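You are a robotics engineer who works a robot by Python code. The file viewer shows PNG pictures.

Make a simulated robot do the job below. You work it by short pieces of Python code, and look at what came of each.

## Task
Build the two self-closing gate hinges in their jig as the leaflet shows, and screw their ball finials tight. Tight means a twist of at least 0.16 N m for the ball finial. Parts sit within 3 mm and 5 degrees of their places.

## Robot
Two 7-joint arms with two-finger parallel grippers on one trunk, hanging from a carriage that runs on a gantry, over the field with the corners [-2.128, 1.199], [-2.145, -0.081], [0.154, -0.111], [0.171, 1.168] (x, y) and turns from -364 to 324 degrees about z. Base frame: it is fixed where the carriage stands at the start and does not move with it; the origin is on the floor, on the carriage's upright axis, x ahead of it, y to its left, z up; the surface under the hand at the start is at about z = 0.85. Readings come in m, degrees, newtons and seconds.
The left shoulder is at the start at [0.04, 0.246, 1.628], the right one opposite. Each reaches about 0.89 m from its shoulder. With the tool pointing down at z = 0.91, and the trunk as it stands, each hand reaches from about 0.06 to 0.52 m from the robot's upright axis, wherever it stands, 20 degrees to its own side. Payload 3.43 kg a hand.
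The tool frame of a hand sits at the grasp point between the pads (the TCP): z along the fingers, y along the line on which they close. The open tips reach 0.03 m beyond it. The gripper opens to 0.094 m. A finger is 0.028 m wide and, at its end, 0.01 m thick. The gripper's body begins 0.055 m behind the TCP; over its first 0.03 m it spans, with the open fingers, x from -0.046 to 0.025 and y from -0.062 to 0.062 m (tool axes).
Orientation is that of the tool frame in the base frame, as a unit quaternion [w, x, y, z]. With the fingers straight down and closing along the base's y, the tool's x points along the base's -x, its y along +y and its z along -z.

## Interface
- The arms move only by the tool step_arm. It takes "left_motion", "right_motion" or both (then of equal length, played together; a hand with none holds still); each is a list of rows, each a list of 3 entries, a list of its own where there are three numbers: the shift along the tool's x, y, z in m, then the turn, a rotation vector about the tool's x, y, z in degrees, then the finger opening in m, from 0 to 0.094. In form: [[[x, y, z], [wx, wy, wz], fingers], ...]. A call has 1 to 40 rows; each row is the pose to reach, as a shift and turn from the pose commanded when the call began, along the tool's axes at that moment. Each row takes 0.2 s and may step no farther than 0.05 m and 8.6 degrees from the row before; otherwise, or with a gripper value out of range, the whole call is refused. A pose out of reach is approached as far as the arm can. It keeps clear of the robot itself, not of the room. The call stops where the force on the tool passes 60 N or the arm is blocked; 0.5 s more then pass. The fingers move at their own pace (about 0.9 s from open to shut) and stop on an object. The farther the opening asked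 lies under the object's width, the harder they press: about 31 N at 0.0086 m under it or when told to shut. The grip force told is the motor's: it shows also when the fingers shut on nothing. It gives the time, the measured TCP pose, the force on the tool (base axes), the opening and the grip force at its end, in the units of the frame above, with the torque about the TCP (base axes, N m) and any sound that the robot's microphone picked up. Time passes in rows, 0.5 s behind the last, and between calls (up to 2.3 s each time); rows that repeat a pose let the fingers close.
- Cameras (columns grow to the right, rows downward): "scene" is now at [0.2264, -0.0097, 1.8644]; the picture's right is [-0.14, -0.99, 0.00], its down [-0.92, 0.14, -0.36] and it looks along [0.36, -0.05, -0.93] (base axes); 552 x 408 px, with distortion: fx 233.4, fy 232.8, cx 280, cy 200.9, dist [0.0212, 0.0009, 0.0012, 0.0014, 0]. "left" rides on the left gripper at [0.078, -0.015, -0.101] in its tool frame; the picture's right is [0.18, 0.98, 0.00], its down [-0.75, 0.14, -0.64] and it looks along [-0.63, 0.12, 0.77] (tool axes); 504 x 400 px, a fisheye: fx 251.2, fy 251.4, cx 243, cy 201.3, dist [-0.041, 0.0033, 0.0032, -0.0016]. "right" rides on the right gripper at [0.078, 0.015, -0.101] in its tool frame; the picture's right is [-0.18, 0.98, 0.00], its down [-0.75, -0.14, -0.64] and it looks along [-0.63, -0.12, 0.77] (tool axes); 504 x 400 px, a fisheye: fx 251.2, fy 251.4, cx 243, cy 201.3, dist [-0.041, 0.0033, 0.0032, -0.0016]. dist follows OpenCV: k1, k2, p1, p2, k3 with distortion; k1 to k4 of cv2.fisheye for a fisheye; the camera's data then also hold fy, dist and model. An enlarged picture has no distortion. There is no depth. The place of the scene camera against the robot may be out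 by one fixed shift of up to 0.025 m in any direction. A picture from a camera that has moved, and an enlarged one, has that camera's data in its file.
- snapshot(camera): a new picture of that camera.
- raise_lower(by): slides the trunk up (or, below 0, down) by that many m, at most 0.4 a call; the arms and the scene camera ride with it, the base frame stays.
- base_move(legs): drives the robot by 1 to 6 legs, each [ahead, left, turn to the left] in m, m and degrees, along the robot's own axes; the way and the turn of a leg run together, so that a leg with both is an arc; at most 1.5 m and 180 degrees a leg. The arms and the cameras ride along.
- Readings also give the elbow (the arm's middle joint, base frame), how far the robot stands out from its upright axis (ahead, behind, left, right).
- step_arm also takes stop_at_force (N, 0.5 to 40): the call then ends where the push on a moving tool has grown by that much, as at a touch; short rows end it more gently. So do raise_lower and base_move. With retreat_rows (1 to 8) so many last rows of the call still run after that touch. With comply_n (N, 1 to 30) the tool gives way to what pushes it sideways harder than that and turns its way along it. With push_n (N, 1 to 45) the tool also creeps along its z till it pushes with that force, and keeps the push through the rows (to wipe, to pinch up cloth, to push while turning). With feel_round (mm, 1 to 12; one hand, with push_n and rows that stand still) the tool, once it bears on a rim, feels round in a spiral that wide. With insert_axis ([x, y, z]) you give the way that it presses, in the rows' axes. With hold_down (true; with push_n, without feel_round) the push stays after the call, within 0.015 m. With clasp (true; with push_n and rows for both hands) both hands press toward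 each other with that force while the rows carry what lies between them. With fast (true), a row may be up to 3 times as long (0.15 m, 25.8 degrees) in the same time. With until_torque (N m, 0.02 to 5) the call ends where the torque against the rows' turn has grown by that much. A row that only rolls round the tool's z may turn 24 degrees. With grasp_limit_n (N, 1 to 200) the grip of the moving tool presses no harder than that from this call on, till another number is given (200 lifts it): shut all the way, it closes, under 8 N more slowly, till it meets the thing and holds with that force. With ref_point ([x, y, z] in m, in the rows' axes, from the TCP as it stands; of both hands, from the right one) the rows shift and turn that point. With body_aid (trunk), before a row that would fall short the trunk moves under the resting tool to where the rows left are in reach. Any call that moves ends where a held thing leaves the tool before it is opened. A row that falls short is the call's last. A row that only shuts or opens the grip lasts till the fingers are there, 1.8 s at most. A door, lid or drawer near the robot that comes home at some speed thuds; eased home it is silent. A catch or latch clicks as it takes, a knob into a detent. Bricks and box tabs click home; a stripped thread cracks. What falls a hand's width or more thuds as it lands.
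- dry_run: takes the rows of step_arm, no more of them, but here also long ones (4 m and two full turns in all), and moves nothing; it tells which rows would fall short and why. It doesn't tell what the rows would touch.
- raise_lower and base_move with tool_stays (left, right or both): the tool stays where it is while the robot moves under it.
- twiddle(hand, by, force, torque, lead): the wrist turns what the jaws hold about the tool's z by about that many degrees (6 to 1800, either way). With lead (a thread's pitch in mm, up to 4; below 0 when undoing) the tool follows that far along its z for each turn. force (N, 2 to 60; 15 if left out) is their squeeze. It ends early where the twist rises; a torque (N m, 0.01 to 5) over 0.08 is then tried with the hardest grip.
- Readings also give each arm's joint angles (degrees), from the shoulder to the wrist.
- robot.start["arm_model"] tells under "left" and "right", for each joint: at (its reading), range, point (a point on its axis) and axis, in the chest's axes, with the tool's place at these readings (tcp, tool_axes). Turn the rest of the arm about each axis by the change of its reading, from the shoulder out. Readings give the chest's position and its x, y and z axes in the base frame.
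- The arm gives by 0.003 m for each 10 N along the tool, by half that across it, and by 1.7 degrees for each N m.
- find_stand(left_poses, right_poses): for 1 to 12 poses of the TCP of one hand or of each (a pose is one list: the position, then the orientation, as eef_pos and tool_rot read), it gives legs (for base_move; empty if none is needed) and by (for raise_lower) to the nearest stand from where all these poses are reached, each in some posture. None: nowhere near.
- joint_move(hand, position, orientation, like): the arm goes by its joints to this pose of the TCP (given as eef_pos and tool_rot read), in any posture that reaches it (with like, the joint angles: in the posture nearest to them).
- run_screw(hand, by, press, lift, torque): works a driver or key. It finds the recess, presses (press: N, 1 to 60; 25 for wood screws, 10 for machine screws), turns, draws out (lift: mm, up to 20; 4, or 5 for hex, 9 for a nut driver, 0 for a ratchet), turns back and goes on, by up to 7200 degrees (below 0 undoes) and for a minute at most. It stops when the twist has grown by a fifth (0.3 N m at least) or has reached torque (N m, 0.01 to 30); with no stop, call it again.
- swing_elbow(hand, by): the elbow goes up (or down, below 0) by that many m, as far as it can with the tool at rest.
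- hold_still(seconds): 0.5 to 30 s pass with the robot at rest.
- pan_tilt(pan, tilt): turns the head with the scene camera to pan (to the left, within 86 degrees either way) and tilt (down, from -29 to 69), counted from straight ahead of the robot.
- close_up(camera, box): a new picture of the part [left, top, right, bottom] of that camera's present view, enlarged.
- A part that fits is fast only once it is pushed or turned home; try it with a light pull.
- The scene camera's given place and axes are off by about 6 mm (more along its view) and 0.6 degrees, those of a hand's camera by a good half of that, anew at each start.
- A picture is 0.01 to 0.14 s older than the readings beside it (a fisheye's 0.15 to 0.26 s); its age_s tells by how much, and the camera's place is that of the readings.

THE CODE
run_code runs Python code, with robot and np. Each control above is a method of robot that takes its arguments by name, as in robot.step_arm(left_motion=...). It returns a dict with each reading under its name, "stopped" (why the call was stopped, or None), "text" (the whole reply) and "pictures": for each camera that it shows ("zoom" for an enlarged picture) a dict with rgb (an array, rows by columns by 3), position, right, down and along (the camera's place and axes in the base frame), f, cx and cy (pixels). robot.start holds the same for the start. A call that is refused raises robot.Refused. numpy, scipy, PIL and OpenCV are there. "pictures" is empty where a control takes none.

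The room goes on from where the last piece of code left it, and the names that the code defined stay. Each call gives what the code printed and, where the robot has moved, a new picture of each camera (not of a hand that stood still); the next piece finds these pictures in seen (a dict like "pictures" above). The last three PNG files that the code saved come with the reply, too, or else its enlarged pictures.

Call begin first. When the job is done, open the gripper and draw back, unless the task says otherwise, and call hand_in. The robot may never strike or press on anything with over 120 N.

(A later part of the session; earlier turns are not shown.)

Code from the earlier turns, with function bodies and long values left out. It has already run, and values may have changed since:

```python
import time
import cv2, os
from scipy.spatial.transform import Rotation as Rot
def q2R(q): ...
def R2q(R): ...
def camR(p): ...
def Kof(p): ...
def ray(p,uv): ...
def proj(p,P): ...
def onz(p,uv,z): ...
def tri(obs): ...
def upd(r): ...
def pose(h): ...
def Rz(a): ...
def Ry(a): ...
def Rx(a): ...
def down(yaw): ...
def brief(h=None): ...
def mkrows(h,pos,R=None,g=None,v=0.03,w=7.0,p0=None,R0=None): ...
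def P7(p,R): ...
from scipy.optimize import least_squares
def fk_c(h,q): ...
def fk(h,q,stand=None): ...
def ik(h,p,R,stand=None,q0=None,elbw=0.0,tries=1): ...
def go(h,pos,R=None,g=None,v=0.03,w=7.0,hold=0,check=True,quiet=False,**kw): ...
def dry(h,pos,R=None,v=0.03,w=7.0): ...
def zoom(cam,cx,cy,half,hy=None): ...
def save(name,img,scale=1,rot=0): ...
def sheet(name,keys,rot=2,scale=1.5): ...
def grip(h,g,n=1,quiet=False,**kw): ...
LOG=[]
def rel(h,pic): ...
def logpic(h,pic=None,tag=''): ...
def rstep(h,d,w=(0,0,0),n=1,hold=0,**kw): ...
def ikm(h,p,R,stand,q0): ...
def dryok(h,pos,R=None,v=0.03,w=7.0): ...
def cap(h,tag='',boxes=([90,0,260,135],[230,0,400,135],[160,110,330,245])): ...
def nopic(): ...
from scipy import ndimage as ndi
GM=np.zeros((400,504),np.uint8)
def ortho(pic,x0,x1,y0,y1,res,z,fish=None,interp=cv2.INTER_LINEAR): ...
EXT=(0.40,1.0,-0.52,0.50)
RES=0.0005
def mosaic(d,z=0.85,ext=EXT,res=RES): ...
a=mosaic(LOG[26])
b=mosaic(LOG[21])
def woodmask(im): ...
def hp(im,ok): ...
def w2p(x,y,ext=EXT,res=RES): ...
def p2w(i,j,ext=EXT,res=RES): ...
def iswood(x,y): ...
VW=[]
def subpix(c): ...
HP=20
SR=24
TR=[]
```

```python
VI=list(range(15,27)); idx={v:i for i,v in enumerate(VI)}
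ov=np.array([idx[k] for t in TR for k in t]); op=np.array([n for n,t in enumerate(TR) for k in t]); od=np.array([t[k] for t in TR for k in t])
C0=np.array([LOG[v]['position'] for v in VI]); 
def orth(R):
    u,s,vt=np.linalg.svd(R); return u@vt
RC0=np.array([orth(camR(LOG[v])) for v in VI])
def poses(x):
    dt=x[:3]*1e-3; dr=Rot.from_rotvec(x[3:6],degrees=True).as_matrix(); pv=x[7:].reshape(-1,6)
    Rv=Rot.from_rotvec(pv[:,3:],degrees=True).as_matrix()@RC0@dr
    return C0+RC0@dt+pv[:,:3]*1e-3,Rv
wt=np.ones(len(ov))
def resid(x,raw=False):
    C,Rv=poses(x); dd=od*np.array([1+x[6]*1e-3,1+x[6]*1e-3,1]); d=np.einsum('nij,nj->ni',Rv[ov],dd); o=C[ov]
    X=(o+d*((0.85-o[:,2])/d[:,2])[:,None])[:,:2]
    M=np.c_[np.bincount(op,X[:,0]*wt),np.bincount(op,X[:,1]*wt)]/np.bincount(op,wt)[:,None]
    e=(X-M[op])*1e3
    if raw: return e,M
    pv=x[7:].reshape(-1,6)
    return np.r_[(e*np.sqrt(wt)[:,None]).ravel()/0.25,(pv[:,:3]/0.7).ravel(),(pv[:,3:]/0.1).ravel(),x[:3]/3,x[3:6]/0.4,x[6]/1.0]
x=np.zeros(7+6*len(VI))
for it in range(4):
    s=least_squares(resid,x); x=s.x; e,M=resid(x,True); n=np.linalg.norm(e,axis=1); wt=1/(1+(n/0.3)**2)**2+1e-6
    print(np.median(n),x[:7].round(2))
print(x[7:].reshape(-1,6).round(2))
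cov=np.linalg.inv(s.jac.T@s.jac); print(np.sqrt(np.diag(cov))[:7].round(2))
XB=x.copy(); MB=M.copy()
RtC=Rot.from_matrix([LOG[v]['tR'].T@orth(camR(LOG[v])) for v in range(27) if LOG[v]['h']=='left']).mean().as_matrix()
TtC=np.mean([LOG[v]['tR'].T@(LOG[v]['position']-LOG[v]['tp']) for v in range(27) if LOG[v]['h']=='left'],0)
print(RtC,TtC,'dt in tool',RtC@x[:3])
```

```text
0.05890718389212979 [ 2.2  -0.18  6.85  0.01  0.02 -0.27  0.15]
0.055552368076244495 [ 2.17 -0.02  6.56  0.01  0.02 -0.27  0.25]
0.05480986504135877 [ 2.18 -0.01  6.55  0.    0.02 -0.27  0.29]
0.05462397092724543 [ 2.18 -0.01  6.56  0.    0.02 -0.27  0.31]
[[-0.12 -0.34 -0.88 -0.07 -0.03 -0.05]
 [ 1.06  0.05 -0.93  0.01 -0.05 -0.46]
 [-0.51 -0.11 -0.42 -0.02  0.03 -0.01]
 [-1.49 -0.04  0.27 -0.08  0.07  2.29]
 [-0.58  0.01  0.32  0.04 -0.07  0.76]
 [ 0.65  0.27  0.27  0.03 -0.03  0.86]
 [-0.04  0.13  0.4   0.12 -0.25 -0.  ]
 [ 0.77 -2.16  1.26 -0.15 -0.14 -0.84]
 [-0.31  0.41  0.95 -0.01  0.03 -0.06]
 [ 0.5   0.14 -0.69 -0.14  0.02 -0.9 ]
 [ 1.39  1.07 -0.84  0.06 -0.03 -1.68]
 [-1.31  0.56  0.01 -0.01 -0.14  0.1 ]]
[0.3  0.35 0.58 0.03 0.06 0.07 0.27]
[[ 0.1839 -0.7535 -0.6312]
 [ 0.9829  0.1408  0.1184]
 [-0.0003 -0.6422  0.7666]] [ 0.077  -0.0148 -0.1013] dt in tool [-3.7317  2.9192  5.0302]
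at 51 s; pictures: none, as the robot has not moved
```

```python
n0=len(LOG)
for p,R in [([0.80,0.05,1.10],down(-90)),([0.78,0.0,1.10],down(-30)),([0.78,-0.05,1.12],Rx(-25)@down(-80)),([0.78,-0.05,1.12],Rx(25)@down(-90)),([0.78,-0.05,1.10],down(-140)),([0.78,-0.05,1.12],down(170)),([0.76,-0.15,1.12],down(120)),([0.76,-0.2,1.12],Ry(-25)@down(170)),([0.80,-0.2,1.10],Ry(-25)@down(-120)),([0.80,-0.28,1.08],down(-90)),([0.78,-0.28,1.08],Ry(-25)@down(-40)),([0.80,-0.15,1.06],down(-90))]:
    if dryok('left',p,R): go('left',p,R,hold=4,quiet=True); cap('left')
    else: break
brief('left'); nopic()
```

```text
LOG 27  [ 0.0769 -0.0146 -0.1013] [-33.1706 -27.5549  76.1048]
LOG 28  [ 0.0764 -0.0139 -0.1002] [-33.1394 -27.747   76.0253]
LOG 29  [ 0.0763 -0.0144 -0.0991] [-33.1804 -27.5689  75.8434]
LOG 30  [ 0.0777 -0.0146 -0.1004] [-33.189  -27.6062  75.7906]
LOG 31  [ 0.0779 -0.0125 -0.1009] [-33.1753 -27.5174  75.8857]
LOG 32  [ 0.0771 -0.013  -0.1006] [-33.0879 -27.5727  75.983 ]
LOG 33  [ 0.0779 -0.0145 -0.1011] [-33.25   -27.5724  75.9694]
LOG 34  [ 0.0776 -0.0121 -0.1005] [-33.2848 -27.7082  75.8343]
LOG 35  [ 0.0766 -0.0129 -0.1003] [-33.3478 -27.5791  75.928 ]
LOG 36  [ 0.0769 -0.0145 -0.1006] [-33.3846 -27.4304  75.7978]
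LOG 37  [ 0.0759 -0.0144 -0.1019] [-33.1792 -27.5485  76.0905]
LOG 38  [ 0.0773 -0.0144 -0.1011] [-33.2937 -27.5164  76.0279]
left p [ 0.7998 -0.1501  1.0605] z [ 0.    -0.003 -1.   ] yaw -90.0 F [0.5, 0.2, 0.8] T [0.01, -0.01, 0.03] gap 0.0941 ff 0.0 
   q [33.9, 65.2, -67.8, 66.7, -53.8, -7.3, 63.9] elb [0.699, 0.0559, 1.4977] stopped None
at 80 s; pictures: scene, left, z.png
```

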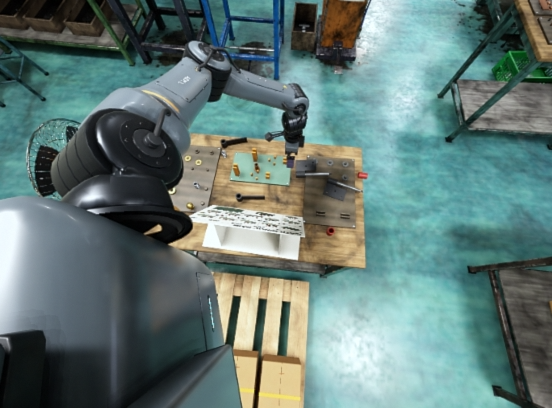

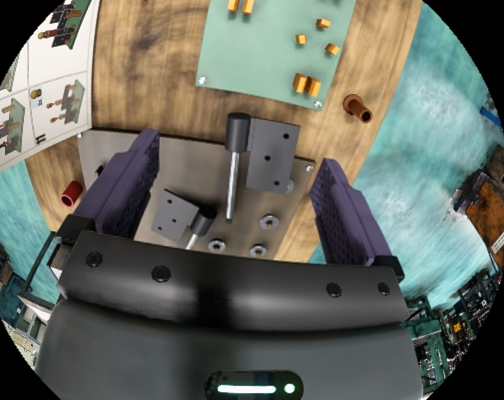

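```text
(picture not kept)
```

```python
def mkVW(vis,z=0.85,fix=None):
    out=[]
    for vi in vis:
        d=LOG[vi]
        for zz in d['zooms']:
            im,ok=ortho(zz,*EXT,RES,z,fish=d); wm=ok&woodmask(im); wm=ndi.binary_closing(wm,iterations=1)&ok
            out.append((vi,zz,hp(im,wm),wm))
    return out
def tracks(VW,z=0.85):
    TR=[]
    for x in np.arange(0.43,0.975,0.012):
      for y in np.arange(-0.485,0.47,0.012):
        if not all(iswood(x+a,y+b) for a in(-.01,.01) for b in(-.01,.01)): continue
        i,j=[int(round(t)) for t in w2p(x,y)]
        if i-HP-SR<0 or j-HP-SR<0 or i+HP+SR>=VW[0][2].shape[0] or j+HP+SR>=VW[0][2].shape[1]: continue
        c=[v for v in VW if v[3][i-HP:i+HP+1,j-HP:j+HP+1].mean()>0.995]
        if len(set(v[0] for v in c))<2: continue
        c.sort(key=lambda v:np.linalg.norm(v[1]['position']-[x,y,z]))
        t=c[0][2][i-HP:i+HP+1,j-HP:j+HP+1]; obs={c[0][0]:(c[0][1],proj(c[0][1],[*p2w(i,j),z]))}
        for v in c[1:]:
            if v[0] in obs: continue
            s=subpix(cv2.matchTemplate(v[2][i-HP-SR:i+HP+SR+1,j-HP-SR:j+HP+SR+1],t,cv2.TM_CCOEFF_NORMED))
            if s and s[2]>0.8: obs[v[0]]=(v[1],proj(v[1],[*p2w(i-SR+s[0],j-SR+s[1]),z]))
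        if len(obs)>=2: TR.append({k:np.linalg.solve(camR(o[0]),ray(*o)) for k,o in obs.items()})
    return TR
VI=list(range(27,39)); VW=mkVW(VI,0.845); TR=tracks(VW,0.845)
print({k:sum(k in t for t in TR) for k in VI})
LV=[v for v in range(len(LOG)) if LOG[v]['h']=='left']
RtC=Rot.from_matrix([LOG[v]['tR'].T@orth(camR(LOG[v])) for v in LV]).mean().as_matrix()
TtC=np.mean([LOG[v]['tR'].T@(LOG[v]['position']-LOG[v]['tp']) for v in LV],0); print(TtC)
def fused(d):
    Rc=orth(camR(d))@RtC.T; R=Rot.from_matrix([Rc,d['tR']]).mean().as_matrix()
    return (d['tp']+d['position']-R@TtC)/2,R
idx={v:i for i,v in enumerate(VI)}
ov=np.array([idx[k] for t in TR for k in t]); op=np.array([n for n,t in enumerate(TR) for k in t]); od=np.array([t[k] for t in TR for k in t])
TP0=np.array([fused(LOG[v])[0] for v in VI]); TR0=np.array([fused(LOG[v])[1] for v in VI])
def poses(x):
    pv=x[7:].reshape(-1,6); Rt=Rot.from_rotvec(pv[:,3:],degrees=True).as_matrix()@TR0; pt=TP0+pv[:,:3]*1e-3
    return pt+Rt@(TtC+x[:3]*1e-3), Rt@Rot.from_rotvec(x[3:6],degrees=True).as_matrix()@RtC
def resid(x,raw=False):
    C,Rv=poses(x); d=np.einsum('nij,nj->ni',Rv[ov],od); o=C[ov]; z0=0.85+x[6]*1e-3
    X=(o+d*((z0-o[:,2])/d[:,2])[:,None])[:,:2]
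    M=np.c_[np.bincount(op,X[:,0]*wt),np.bincount(op,X[:,1]*wt)]/np.bincount(op,wt)[:,None]
    e=(X-M[op])*1e3
    if raw: return e,M
    pv=x[7:].reshape(-1,6)
    return np.r_[(e*np.sqrt(wt)[:,None]).ravel()/0.15,(pv[:,:3]/0.5).ravel(),(pv[:,3:]/0.08).ravel(),x[:3]/4,x[3:6]/0.4,x[6]/10]
wt=np.ones(len(ov)); x=np.zeros(7+6*len(VI))
for it in range(4):
    s=least_squares(resid,x); x=s.x; e,M=resid(x,True); n=np.linalg.norm(e,axis=1); wt=1/(1+(n/0.3)**2)**2+1e-6
print(np.median(n),x[:7].round(2)); print(x[7:].reshape(-1,6).round(2))
cov=np.linalg.inv(s.jac.T@s.jac); print(np.sqrt(np.diag(cov))[:7].round(2))
CB,RB=poses(x)
for i,v in enumerate(VI):
    pt=TP0[i]+x[7:].reshape(-1,6)[i,:3]*1e-3
    print(v,'tcp-err',((LOG[v]['tp']-pt)*1e3).round(2),'cam-err',((LOG[v]['position']-TR0[i]@TtC-pt)*1e3).round(2))
```

```text
{27: 237, 28: 324, 29: 237, 30: 242, 31: 312, 32: 239, 33: 329, 34: 232, 35: 123, 36: 115, 37: 94, 38: 206}
[ 0.077  -0.0145 -0.1011]
0.045551634262571944 [-3.45  3.16  5.39  0.17 -0.05  0.    1.72]
[[-0.21  0.67 -0.65  0.07 -0.05 -0.01]
 [-0.18 -1.07 -0.35 -0.09  0.02  0.02]
 [-0.5   0.24  0.4   0.05 -0.03  0.02]
 [ 0.64 -0.19 -0.06  0.   -0.05 -0.  ]
 [-0.21 -0.18  0.17  0.08  0.02  0.01]
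 [-0.27  0.76  0.37  0.05 -0.   -0.09]
 [ 0.08 -0.33 -0.53  0.01 -0.1  -0.  ]
 [ 0.42 -0.29 -0.72 -0.03  0.04 -0.01]
 [-0.22 -0.41  0.86 -0.07 -0.03  0.04]
 [-0.37  0.24  0.13 -0.04 -0.   -0.01]
 [ 0.27  0.94  0.19 -0.02 -0.1  -0.01]
 [ 0.52 -0.37  0.18  0.03 -0.01 -0.01]]
[0.21 0.2  0.62 0.02 0.02 0.06 0.7 ]
27 tcp-err [ 0.3  -0.61  0.61] cam-err [ 0.11 -0.73  0.7 ]
28 tcp-err [-0.24  1.08  0.81] cam-err [ 0.59  1.05 -0.11]
29 tcp-err [0.37 0.47 0.38] cam-err [ 0.62 -0.95 -1.17]
30 tcp-err [-0.59 -0.25  0.26] cam-err [-0.69  0.63 -0.13]
31 tcp-err [-0.82  0.64 -0.03] cam-err [ 1.24 -0.28 -0.31]
32 tcp-err [ 0.32 -0.05 -0.09] cam-err [ 0.22 -1.47 -0.66]
33 tcp-err [-0.28  0.7   0.54] cam-err [ 0.12 -0.04  0.52]
34 tcp-err [-0.55  1.51  0.96] cam-err [-0.29 -0.92  0.47]
35 tcp-err [-0.51  1.02 -0.76] cam-err [ 0.94 -0.2  -0.97]
36 tcp-err [ 0.25 -0.19  0.13] cam-err [ 0.49 -0.28 -0.4 ]
37 tcp-err [-0.47 -0.59 -0.7 ] cam-err [-0.08 -1.28  0.33]
38 tcp-err [-0.59  0.22 -0.17] cam-err [-0.46  0.52 -0.18]
at 80 s; pictures: none, as the robot has not moved
```

```python
ZT=0.85+x[6]*1e-3
TC=TtC+x[:3]*1e-3; RC=Rot.from_rotvec(x[3:6],degrees=True).as_matrix()@RtC
def setpose(pic,C,R):
    pic['position']=np.array(C); pic['right']=R[:,0].copy(); pic['down']=R[:,1].copy(); pic['along']=R[:,2].copy(); return pic
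V={}
for i,v in enumerate(VI):
    d=dict(LOG[v]); d['zooms']=[setpose(dict(z),CB[i],RB[i]) for z in d['zooms']]; setpose(d,CB[i],RB[i]); V[v]=d
xs_=np.arange(EXT[1],EXT[0],-RES); ys_=np.arange(EXT[3],EXT[2],-RES)
Xg,Yg=np.meshgrid(xs_,ys_,indexing='ij')
WOODG=(Xg>0.42)&(Xg<0.975)&(Yg>-0.49)&(Yg<0.47)&~((Xg>0.555)&(Xg<0.93)&(((Yg>-0.48)&(Yg<-0.225))|((Yg>0.205)&(Yg<0.47))))&~((Xg>0.735)&(Xg<0.92)&(Yg>-0.17)&(Yg<0.14))&~((Xg<0.61)&(Yg>-0.245)&(Yg<0.21))
MS=np.zeros(Xg.shape,np.float32); MW=np.zeros(Xg.shape,np.float32)
def addmap(d):
    global MS,MW
    for zz in d['zooms']:
        im,ok=ortho(zz,*EXT,RES,ZT,fish=d); wm=ok&woodmask(im); wm=ndi.binary_closing(wm,iterations=1)&ok&WOODG
        wm=ndi.binary_erosion(wm,iterations=4)
        h=hp(im,wm); w=(ndi.binary_erosion(wm,iterations=4)*(1/((Xg-zz['position'][0])**2+(Yg-zz['position'][1])**2+(zz['position'][2]-ZT)**2))**2).astype(np.float32)
        MS+=h*w; MW+=w
for v in VI: addmap(V[v])
MAP=MS/(MW+1e-9)
save('a.png',np.clip(128+MAP*1500,0,255).astype(np.uint8),0.5)
# fingertips
fa=zoom('left',150,150,42); fb=zoom('left',328,178,42)
def toolcam(pic): return setpose(dict(pic),TC,RC)
ims=[]
for f_,sg in((fa,-1),(fb,1)):
    t=toolcam(f_); im=f_['rgb'].copy()
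    for xx in(-0.014,-0.007,0,0.007,0.014):
        for zz in(0.03,0.02,0.01,0.0):
            u=proj(t,[xx,sg*0.04705,zz]); cv2.circle(im,(int(round(u[0])),int(round(u[1]))),2,(255,255,0),-1)
    ims.append(im)
save('b.png',np.hstack(ims),1.3)
```

```text
at 80 s; pictures: a.png, b.png
```

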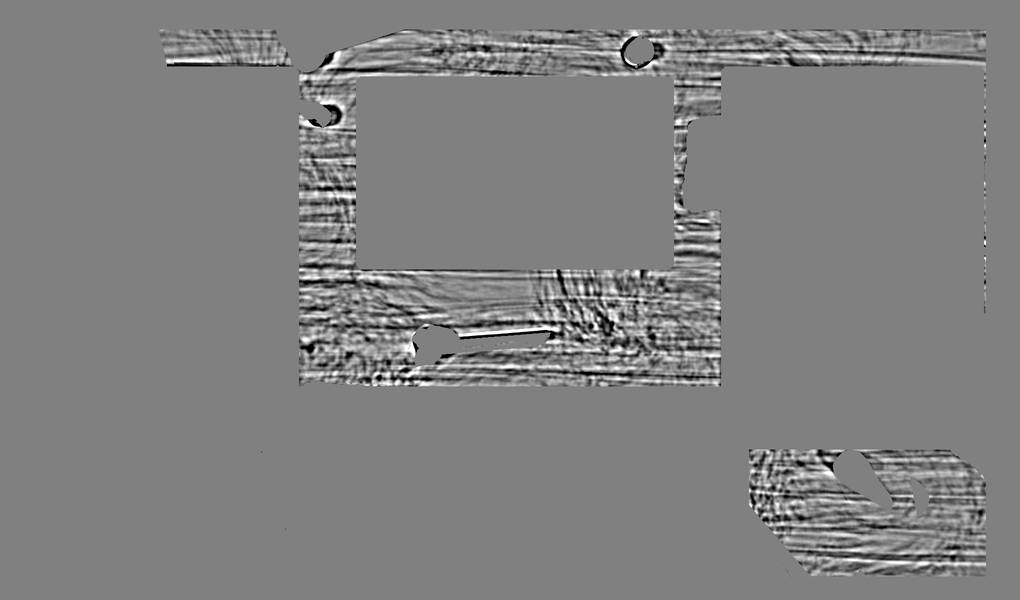

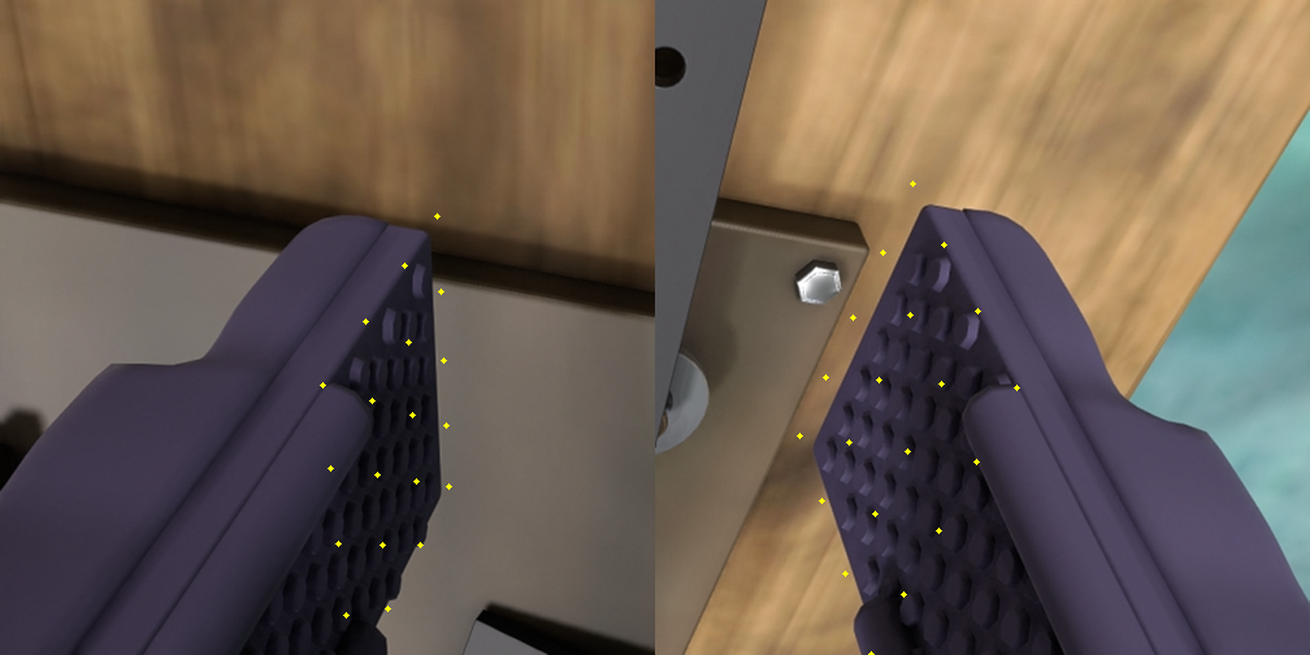

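```python
for f_,sg,pts in((fa,-1,[(430/1.3,233/1.3),(441/1.3,495/1.3)]),(fb,1,[(272/1.3,206/1.3),(159/1.3,445/1.3)])):
    t=toolcam(f_)
    for u in pts:
        d=ray(t,u); print(sg,(TC+d*(sg*0.04705-TC[1])/d[1])*1e3,(TC+d*(sg*0.0485-TC[1])/d[1])*1e3)
MAPOK=ndi.binary_erosion(MW>0,iterations=2)
def mkgrid():
    G=[]
    for i in range(HP+2,MAP.shape[0]-HP-2,20):
        for j in range(HP+2,MAP.shape[1]-HP-2,20):
            if MAPOK[i-16:i+17,j-16:j+17].all() and abs(MAP[i-16:i+17,j-16:j+17]).max()<0.16: G.append((i,j))
    return G
GRID=mkgrid(); print(len(GRID))
BOXES=([60,0,250,150],[240,0,430,150],[150,110,330,250])
CUR={}
def readpose(h='left',pic=None):
    if pic is None: pic=robot.snapshot(camera=h)['pictures'][h]
    p,R=pose(h); d=dict(pic); d.update(h=h,tp=p,tR=R); return d,fused(d)
def look(boxes=BOXES,verbose=True,usemap=True):
    d,(pt,Rt)=readpose('left'); C=pt+Rt@TC; R=Rt@RC; n=0; med=0; x=np.zeros(6); sig=np.r_[[.5]*3,[.08]*3]
    zs=[robot.close_up(camera='left',box=b)['pictures']['zoom'] for b in boxes] if usemap else []
    setpose(d,C,R); rays=[]; pts=[]; Ws=[]
    GP=np.array([[*p2w(i,j),ZT] for i,j in GRID]); h=16; sr=8
    off=np.arange(-h-sr-12,h+sr+13)*RES; OX,OY=np.meshgrid(-off,-off,indexing='ij'); OFF=np.c_[OX.ravel(),OY.ravel(),np.zeros(OX.size)]
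    for zz in zs:
        setpose(zz,C,R); uv=proj(zz,GP); Hh,Ww=zz['rgb'].shape[:2]
        vis=((GP-C)@R[:,2]>0.02)&(uv[:,0]>15)&(uv[:,0]<Ww-15)&(uv[:,1]>15)&(uv[:,1]<Hh-15)
        for k in np.nonzero(vis)[0]:
            u=proj(zz,GP[k]+OFF).reshape(*OX.shape,2).astype(np.float32)
            im=cv2.remap(zz['rgb'],u[...,0],u[...,1],cv2.INTER_LINEAR); wm=ndi.binary_closing(np.pad(woodmask(im),2,mode='edge'))[2:-2,2:-2]
            if wm[12+sr-2:-12-sr+2,12+sr-2:-12-sr+2].mean()<0.99: continue
            i,j=GRID[k]; g=hp(im,ndi.binary_erosion(wm,iterations=3,border_value=1))[12:-12,12:-12]
            s=subpix(cv2.matchTemplate(g,MAP[i-h:i+h+1,j-h:j+h+1],cv2.TM_CCOEFF_NORMED))
            if s and s[2]>0.75:
                Pm=GP[k]-np.array([(s[0]-sr)*RES,(s[1]-sr)*RES,0]); dd=R.T@(Pm-C); rays.append(dd/np.linalg.norm(dd)); pts.append(GP[k])
    n=len(rays)
    if n>=6:
        rays=np.array(rays); pts=np.array(pts); w=np.ones(n)
        def f(x,raw=False):
            R2=Rot.from_rotvec(x[3:],degrees=True).as_matrix()@Rt; C2=pt+x[:3]*1e-3+R2@TC; dd=rays@(R2@RC).T
            e=((C2+dd*((ZT-C2[2])/dd[:,2])[:,None])-pts)[:,:2]*1e3
            if raw: return e
            return np.r_[(e*np.sqrt(w)[:,None]).ravel()/0.2,x/sig]
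        for it in range(4):
            s=least_squares(f,x); x=s.x; nn=np.linalg.norm(f(x,True),axis=1); w=1/(1+(nn/max(0.25,1.0/(it+1)))**2)**2
        med=np.median(nn); sig=np.sqrt(np.diag(np.linalg.inv(s.jac.T@s.jac)))
        Rt=Rot.from_rotvec(x[3:],degrees=True).as_matrix()@Rt; pt=pt+x[:3]*1e-3; C=pt+Rt@TC; R=Rt@RC
    setpose(d,C,R); d['zooms']=[setpose(z,C,R) for z in zs]; d['p']=pt; d['R']=Rt; d['n']=n
    CUR.clear(); CUR.update(d)
    if verbose: print('look n',n,'med %.2f'%med,'corr',x.round(2),'sig',sig[:3].round(2),'p',pt,'z',Rt[:,2].round(4),'yaw %.2f'%np.degrees(np.arctan2(-Rt[1,0],-Rt[0,0])))
    return d
def zat(d,Pw,half=42,hy=None):
    u=proj(d,Pw); hy=hy or half
    cx=np.clip(u[0],half,504-half); cy=np.clip(u[1],hy,400-hy)
    z=zoom('left',cx,cy,half,hy); return setpose(z,d['position'],camR(d))
def hs(ims):
    H=max(i.shape[0] for i in ims); return np.hstack([np.pad(i,((0,H-i.shape[0]),(0,0),(0,0))) for i in ims])
def ogrid(pic,x0,x1,y0,y1,z,res=0.0002,step=0.01,gain=1.0):
    im,ok=ortho(pic,x0,x1,y0,y1,res,z,interp=cv2.INTER_CUBIC); im=np.ascontiguousarray(im)
    if gain!=1: im=(255*(im/255.)**(1/gain)).astype(np.uint8)
    for xx in np.arange(np.ceil(x0/step-1e-6)*step,x1,step):
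        i=int(round((x1-xx)/res)); cv2.putText(im,'%d'%round(xx*1e3),(0,i+4),0,0.38,(255,255,0),1)
        for yy in np.arange(np.ceil(y0/step-1e-6)*step,y1,step):
            j=int(round((y1-yy)/res)); cv2.drawMarker(im,(j,i),(0,255,255),cv2.MARKER_CROSS,5,1)
    for yy in np.arange(np.ceil(y0/step-1e-6)*step,y1,step):
        j=int(round((y1-yy)/res)); cv2.putText(im,'%d'%round(yy*1e3),(j-13,10),0,0.38,(255,255,0),1)
    return im
t0=time.time(); d=look(); print(time.time()-t0)
go('left',[0.86,-0.15,1.03],down(-90),hold=4); A1=look(); A1z=zat(A1,[0.87,-0.10,0.87],75)
go('left',[0.80,-0.05,1.03],down(-90),hold=4); A2=look(); A2z=zat(A2,[0.87,-0.10,0.87],55); A2y=zat(A2,[0.78,-0.02,0.87],75)
save('a.png',hs([A1z['rgb'],A2z['rgb'],A2y['rgb']]),1.2)
```

```text
-1 [ 13.4821 -47.05    27.6708] [ 11.0422 -48.5     32.6796]
-1 [-13.3613 -47.05    27.5145] [-16.8909 -48.5     32.517 ]
1 [14.3005 47.05   25.6581] [12.828  48.5    28.6728]
1 [-12.2856  47.05    26.2435] [-14.4185  48.5     29.2728]
754
look n 421 med 0.10 corr [ 0.64 -0.5   0.25  0.06 -0.01 -0.  ] sig [0.03 0.04 0.02] p [ 0.8005 -0.1505  1.0607] z [ 0.0009 -0.0015 -1.    ] yaw -90.03
6.097588539123535
left p [ 0.8588 -0.149   1.031 ] z [ 0.006  0.006 -1.   ] yaw -90.0 F [1.0, -0.5, 0.1] T [-0.02, 0.03, 0.0] gap 0.0941 ff 0.0 
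   q [40.5, 53.3, -71.8, 36.4, -53.9, 1.5, 48.3] elb [0.6762, -0.008, 1.4655] stopped None
look n 414 med 0.09 corr [ 0.69  0.12 -0.19  0.03  0.09 -0.04] sig [0.03 0.03 0.02] p [ 0.8605 -0.1499  1.0308] z [ 0.0037  0.0066 -1.    ] yaw -90.04
left p [ 0.802  -0.0524  1.0283] z [-0.001  0.001 -1.   ] yaw -90.0 F [-0.6, -0.3, -0.6] T [-0.01, -0.02, 0.03] gap 0.0941 ff 0.0 
   q [22.2, 72.7, -70.2, 71.3, -41.0, -2.0, 63.5] elb [0.7016, 0.1051, 1.5118] stopped None
look n 276 med 0.12 corr [ 0.4  -0.2   1.4  -0.03 -0.04  0.02] sig [0.06 0.04 0.03] p [ 0.8026 -0.0526  1.03  ] z [-0.0011  0.0004 -1.    ] yaw -90.00
at 83 s; pictures: scene, left, a.png
```

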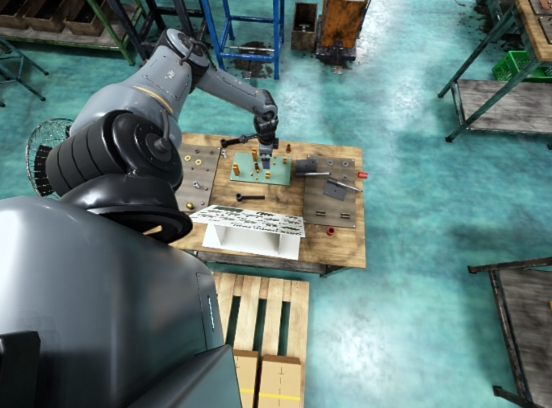

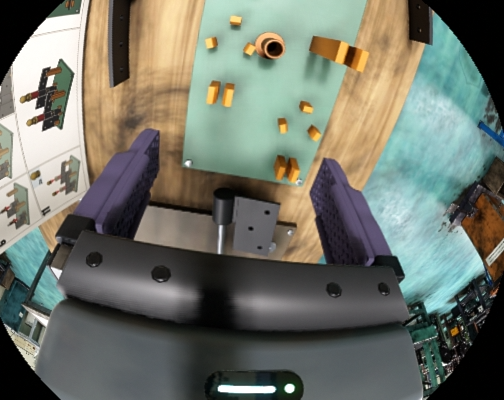

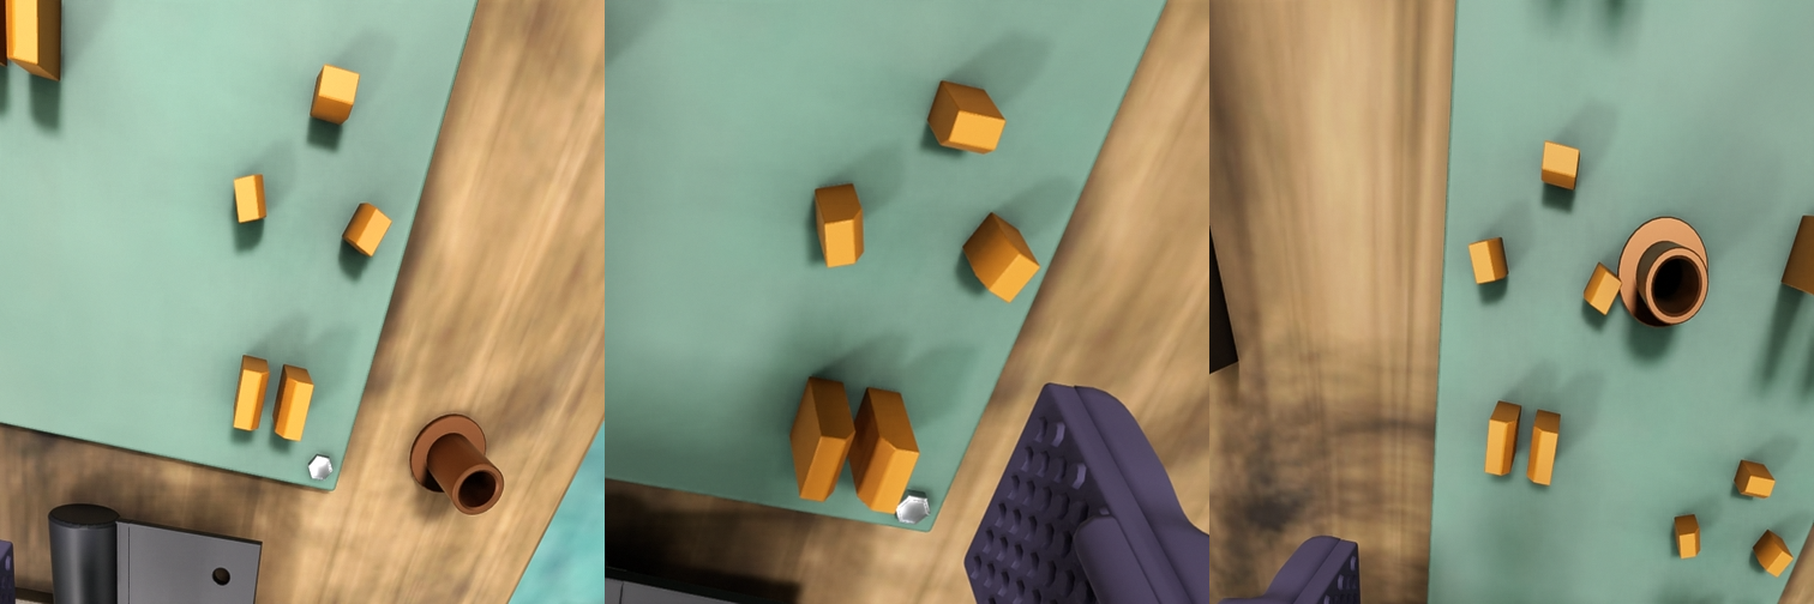

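```python
def U(x,y,off=0,s=1.2): return ((x-off+0.5)/s-0.5,(y+0.5)/s-0.5)
print('post',tri([(A1z,U(324,65)),(A2z,U(957,112,605))]),tri([(A1z,U(358,73)),(A2z,U(1005,119,605))]))
print('fork',tri([(A1z,U(234,428)),(A2z,U(800,497,605))]),tri([(A1z,U(303,440)),(A2z,U(905,508,605))]))
print('plate',tri([(A1z,U(332,490)),(A2z,U(931,531,605))]))
print('bolt',tri([(A1z,U(319,467)),(A2z,U(912,509,605))]))
go('left',[0.83,0.02,1.06],down(-90),hold=4,quiet=True); A3=look(); A3z=zat(A3,[0.87,0.02,0.92],55); A3y=zat(A3,[0.78,0.10,0.91],55); A3b=zat(A3,[0.82,0.01,0.88],42)
go('left',[0.80,0.12,1.08],down(-90),hold=4,quiet=True); A4=look(); A4z=zat(A4,[0.87,0.02,0.92],55); A4y=zat(A4,[0.78,0.10,0.91],55); A4b=zat(A4,[0.82,0.01,0.88],42)
save('a.png',hs([A3z['rgb'],A3y['rgb'],A3b['rgb']]),1.0); save('b.png',hs([A4z['rgb'],A4y['rgb'],A4b['rgb']]),1.0)
```

```text
post (array([ 0.8659, -0.0432,  0.8835]), array([0.18, 0.18])) (array([ 0.8755, -0.0428,  0.8836]), array([0.07, 0.07]))
fork (array([ 0.8582, -0.1338,  0.8903]), array([0.04, 0.04])) (array([ 0.8834, -0.1329,  0.8899]), array([0.79, 0.79]))
plate (array([ 0.9033, -0.1555,  0.8641]), array([0.51, 0.51]))
bolt (array([ 0.8947, -0.147 ,  0.8675]), array([0.12, 0.12]))
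look n 379 med 0.09 corr [-0.19 -0.92 -0.4  -0.01  0.03 -0.02] sig [0.06 0.04 0.02] p [0.8315 0.0214 1.0608] z [-0.0016  0.0003 -1.    ] yaw -90.03
look n 391 med 0.10 corr [ 0.13 -0.32  0.33  0.03  0.06 -0.03] sig [0.05 0.03 0.04] p [0.8    0.1164 1.0793] z [ 0.0004 -0.0072 -1.    ] yaw -90.01
at 87 s; pictures: scene, left, a.png, b.png
```

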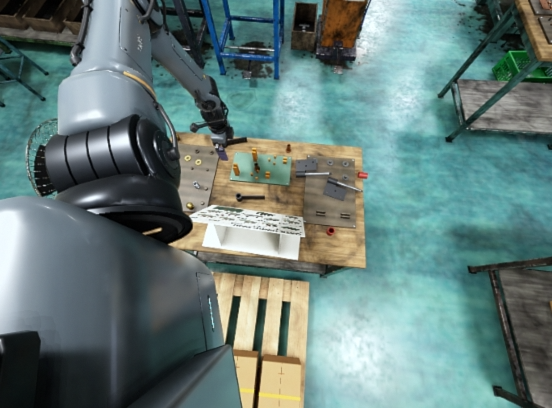

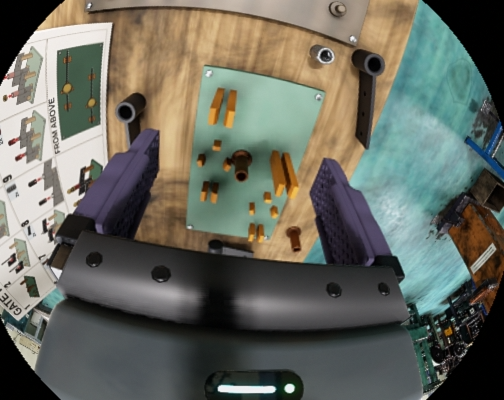

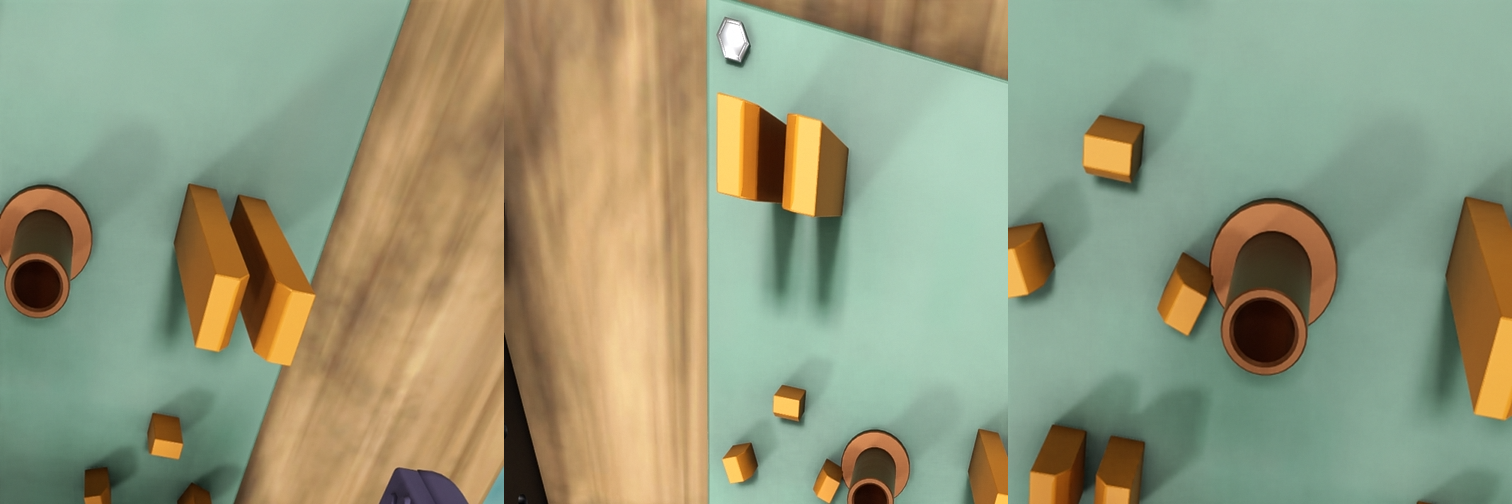

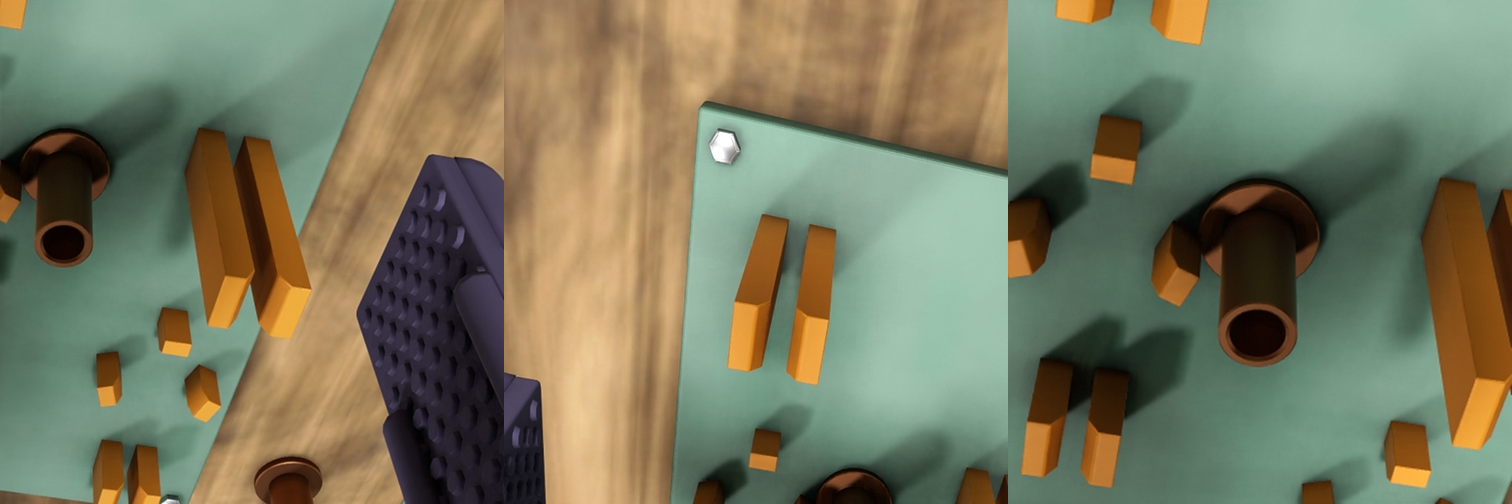

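```python
brief('left')
print('tallF',tri([(A3z,(195,348)),(A4z,(208,326))]),tri([(A3z,(314,294)),(A4z,(311,290))]))
print('tallN',tri([(A3y,(718-504,193)),(A4y,(728-504,368))]),tri([(A3y,(816-504,216)),(A4y,(818-504,383))]))
print('bush top',tri([(A3b,(1264-1008,331.5)),(A4b,(1257.5-1008,334.5))]))
save('a.png',hs([ogrid(A1z,0.835,0.905,-0.10,-0.03,0.8835,res=0.00014),ogrid(A2y,0.745,0.815,-0.02,0.05,0.8835,res=0.00014)]),1.3)
save('b.png',hs([ogrid(A1z,0.845,0.895,-0.15,-0.10,0.890,res=0.00014),ogrid(A2y,0.755,0.805,-0.08,-0.03,0.890,res=0.00014)]),1.3)
```

```text
left p [0.7995 0.1179 1.0794] z [ 0.001 -0.007 -1.   ] yaw -90.0 F [-0.1, -0.1, 1.1] T [-0.01, 0.03, 0.01] gap 0.0941 ff 0.0 
   q [3.9, 92.9, -78.8, 86.4, -14.7, 6.4, 68.4] elb [0.7078, 0.1602, 1.6146] stopped None
tallF (array([0.86  , 0.0138, 0.9449]), array([0.12, 0.12])) (array([0.8838, 0.0319, 0.9459]), array([0.05, 0.05]))
tallN (array([0.7713, 0.09  , 0.9451]), array([0.04, 0.04])) (array([0.7957, 0.0901, 0.9443]), array([0.08, 0.08]))
bush top (array([0.8196, 0.0091, 0.9088]), array([0.05, 0.05]))
at 87 s; pictures: a.png, b.png
```

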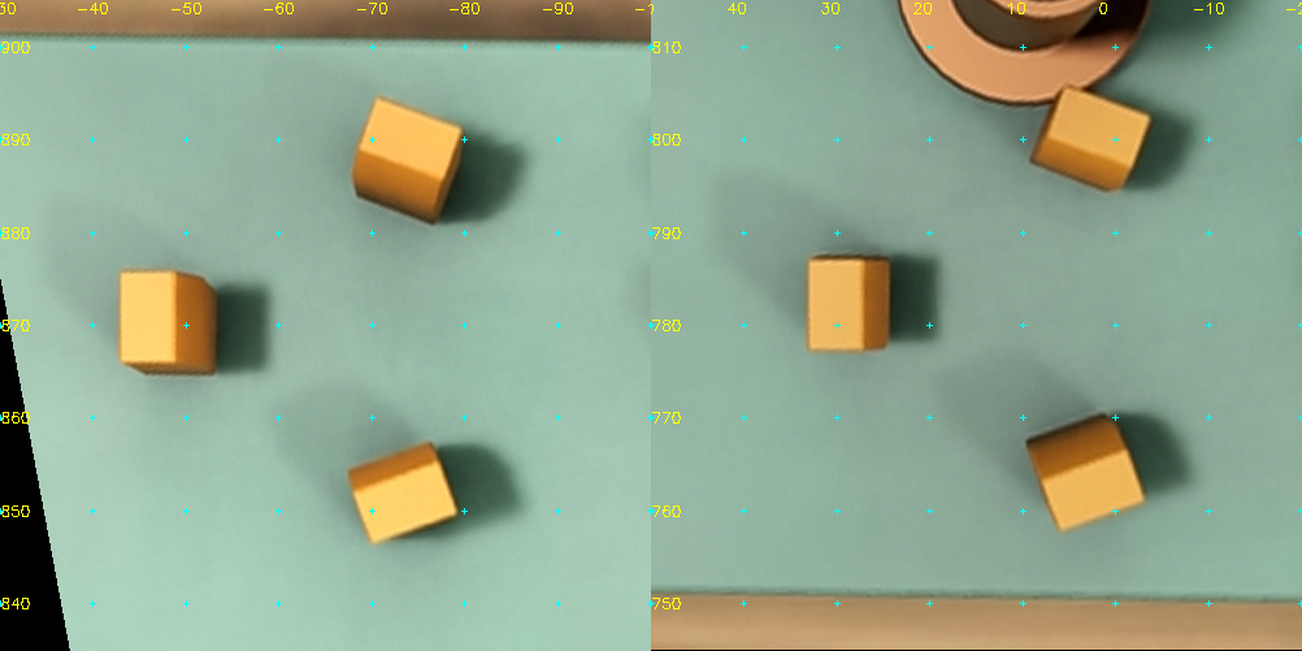

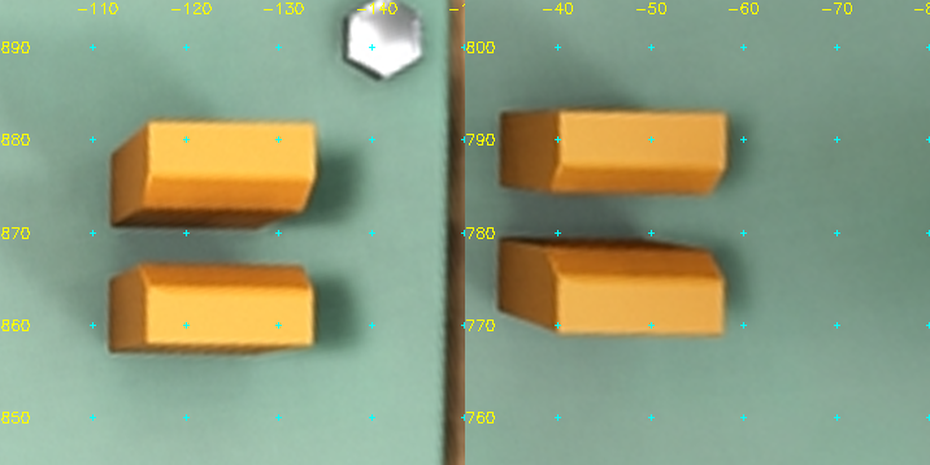

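```python
NEST={'N':np.array([0.7820,0.0092,0.864]),'F':np.array([0.87065,-0.0668,0.864])}; JYAW=-0.75
def unit(v): v=np.array(v,float); return v/np.linalg.norm(v)
def basis(n):
    n=unit(n); a=unit(np.cross(n,[1,0,0]) if abs(n[0])<0.9 else np.cross(n,[0,1,0])); return a,np.cross(n,a)
def e_circle(c,n,r,N=48,C=None,part='all'):
    n=unit(n)
    if C is not None and part!='all':
        v=C-c; a=unit(v-n*(v@n)); b=np.cross(n,a)
        t=np.linspace(-1.35,1.35,N//2)+(0 if part=='near' else np.pi)
    else: a,b=basis(n); t=np.linspace(0,2*np.pi,N,endpoint=False)
    return c+r*(np.outer(np.cos(t),a)+np.outer(np.sin(t),b)),np.outer(-np.sin(t),a)+np.outer(np.cos(t),b)
def e_line(a,b,N=16,m=0.08):
    a=np.array(a,float); b=np.array(b,float); t=np.linspace(m,1-m,N); return a+np.outer(t,b-a),np.tile(unit(b-a),(N,1))
def e_cyl(a,b,r,C,N=16,sides=(1,-1)):
    a=np.array(a,float); b=np.array(b,float); u=unit(b-a); v=C-a; v=v-u*(v@u); D=np.linalg.norm(v); v/=D; w=np.cross(u,v); c=r/D; s=np.sqrt(1-c*c)
    L=[e_line(a+r*(c*v+sg*s*w),b+r*(c*v+sg*s*w),N) for sg in sides]
    return np.vstack([l[0] for l in L]),np.vstack([l[1] for l in L])
def e_sphere(c,r,C,N=48):
    v=C-c; D=np.linalg.norm(v); return e_circle(c+v/D*r*r/D,v,r*np.sqrt(1-r*r/D/D),N)
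def cat(L): return np.vstack([l[0] for l in L]),np.vstack([l[1] for l in L])
def efit(model,x0,views,sig=None,search=(12,6,3,2.5),thr=0.03,verbose=True):
    x=np.array(x0,float); x0=x.copy(); sig=np.array(sig if sig is not None else [50]*len(x),float)
    ims=[cv2.GaussianBlur(np.sqrt(v['rgb'].astype(np.float32)/255),(0,0),0.8) for v in views]
    for sr in search:
        data=[]
        for v,im in zip(views,ims):
            Pm,T=model(x,v['position']); u=proj(v,Pm); t=proj(v,Pm+T*1e-4)-u; t/=np.linalg.norm(t,axis=1,keepdims=True)+1e-12; nrm=np.c_[-t[:,1],t[:,0]]
            s=np.arange(-sr-1,sr+1.01,0.25); pr=0
            for k in(-2,-1,0,1,2):
                g=(u[:,None]+nrm[:,None]*s[None,:,None]+t[:,None]*k).astype(np.float32); pr=pr+cv2.remap(im,g[...,0],g[...,1],cv2.INTER_LINEAR,borderMode=cv2.BORDER_REPLICATE)/5
            gr=np.linalg.norm(pr[:,4:]-pr[:,:-4],axis=2); ss=s[2:-2]; k=np.argmax(gr*np.exp(-0.5*(ss/(1.2*sr))**2),1)
            best=gr[np.arange(len(k)),k]; pos=np.zeros(len(k))
            for i in range(len(k)):
                lo=max(0,k[i]-4); hi=min(len(ss),k[i]+5); ww=np.maximum(gr[i,lo:hi]-0.6*best[i],0)+1e-9; pos[i]=(ww*ss[lo:hi]).sum()/ww.sum()
            H,W=im.shape[:2]; ok=(best>thr)&(k>0)&(k<len(ss)-1)&(u[:,0]>3)&(u[:,0]<W-4)&(u[:,1]>3)&(u[:,1]<H-4)
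            data.append((u+nrm*pos[:,None],nrm,ok,np.minimum(best/0.12,1)))
        def f(x,raw=False):
            r=[]
            for v,(q,nrm,ok,w) in zip(views,data):
                e=((proj(v,model(x,v['position'])[0])-q)*nrm).sum(1); r.append(e[ok] if raw else (e*w)[ok])
            r=np.concatenate(r)
            if raw: return r
            c=max(0.5,sr/5); return np.r_[np.sign(r)*c*np.sqrt(np.log1p((r/c)**2))/0.5,(x-x0)/sig]
        s=least_squares(f,x,diff_step=None,x_scale=1.0); x=s.x
    r=f(x,True); sd=np.sqrt(np.diag(np.linalg.pinv(s.jac.T@s.jac)))
    if verbose: print('fit',x.round(2),'sd',sd.round(2),'n',len(r),'/',sum(len(d[2]) for d in data),'med px %.2f'%np.median(abs(r)),'inl %.2f'%np.mean(abs(r)<1))
    return x
def overlay(model,x,views,gain=1.0,col=(0,255,255)):
    out=[]
    for v in views:
        im=(255*(v['rgb']/255.)**(1/gain)).astype(np.uint8).copy()
        for u in proj(v,model(np.array(x,float),v['position'])[0]):
            if abs(u).max()<5000: cv2.circle(im,(int(round(u[0]*16)),int(round(u[1]*16))),12,col,-1,cv2.LINE_AA,4)
        out.append(im)
    return hs(out)
go('left',[0.80,-0.27,1.05],down(-90),hold=4); B1=look(); B1b=zat(B1,[0.83,-0.27,0.87],100); B1a=zat(B1,[0.73,-0.40,0.88],70)
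go('left',[0.80,-0.33,1.05],down(-170),hold=4); B2=look(); B2b=zat(B2,[0.83,-0.27,0.87],100); B2a=zat(B2,[0.73,-0.40,0.88],100)
save('a.png',hs([B1b['rgb'],B1a['rgb']]),1.4); save('b.png',hs([B2b['rgb'],B2a['rgb']]),1.4)
```

```text
left p [ 0.7982 -0.2694  1.0477] z [ 0.001 -0.001 -1.   ] yaw -90.0 F [0.0, -0.5, 0.9] T [-0.04, -0.03, 0.01] gap 0.0941 ff 0.0 
   q [47.8, 42.8, -68.2, 34.9, -60.4, -9.2, 53.1] elb [0.6554, -0.075, 1.4609] stopped None
look n 347 med 0.07 corr [ 0.11  0.1   0.85 -0.01  0.02 -0.  ] sig [0.05 0.05 0.03] p [ 0.7986 -0.2697  1.0487] z [-0.0005  0.0005 -1.    ] yaw -90.01
left p [ 0.8015 -0.3293  1.0501] z [-0.003  0.008 -1.   ] yaw -170.1 F [-0.1, -0.2, -0.4] T [-0.02, 0.0, -0.01] gap 0.0941 ff 0.0 
   q [61.2, 25.3, -129.6, 15.2, -42.2, 35.6, 5.1] elb [0.5929, -0.1588, 1.4577] stopped None
look n 362 med 0.10 corr [-0.06  0.64  0.81 -0.05  0.09 -0.04] sig [0.05 0.03 0.04] p [ 0.8018 -0.3291  1.0512] z [-0.0052  0.0063 -1.    ] yaw -170.22
at 93 s; pictures: scene, left, a.png, b.png
```

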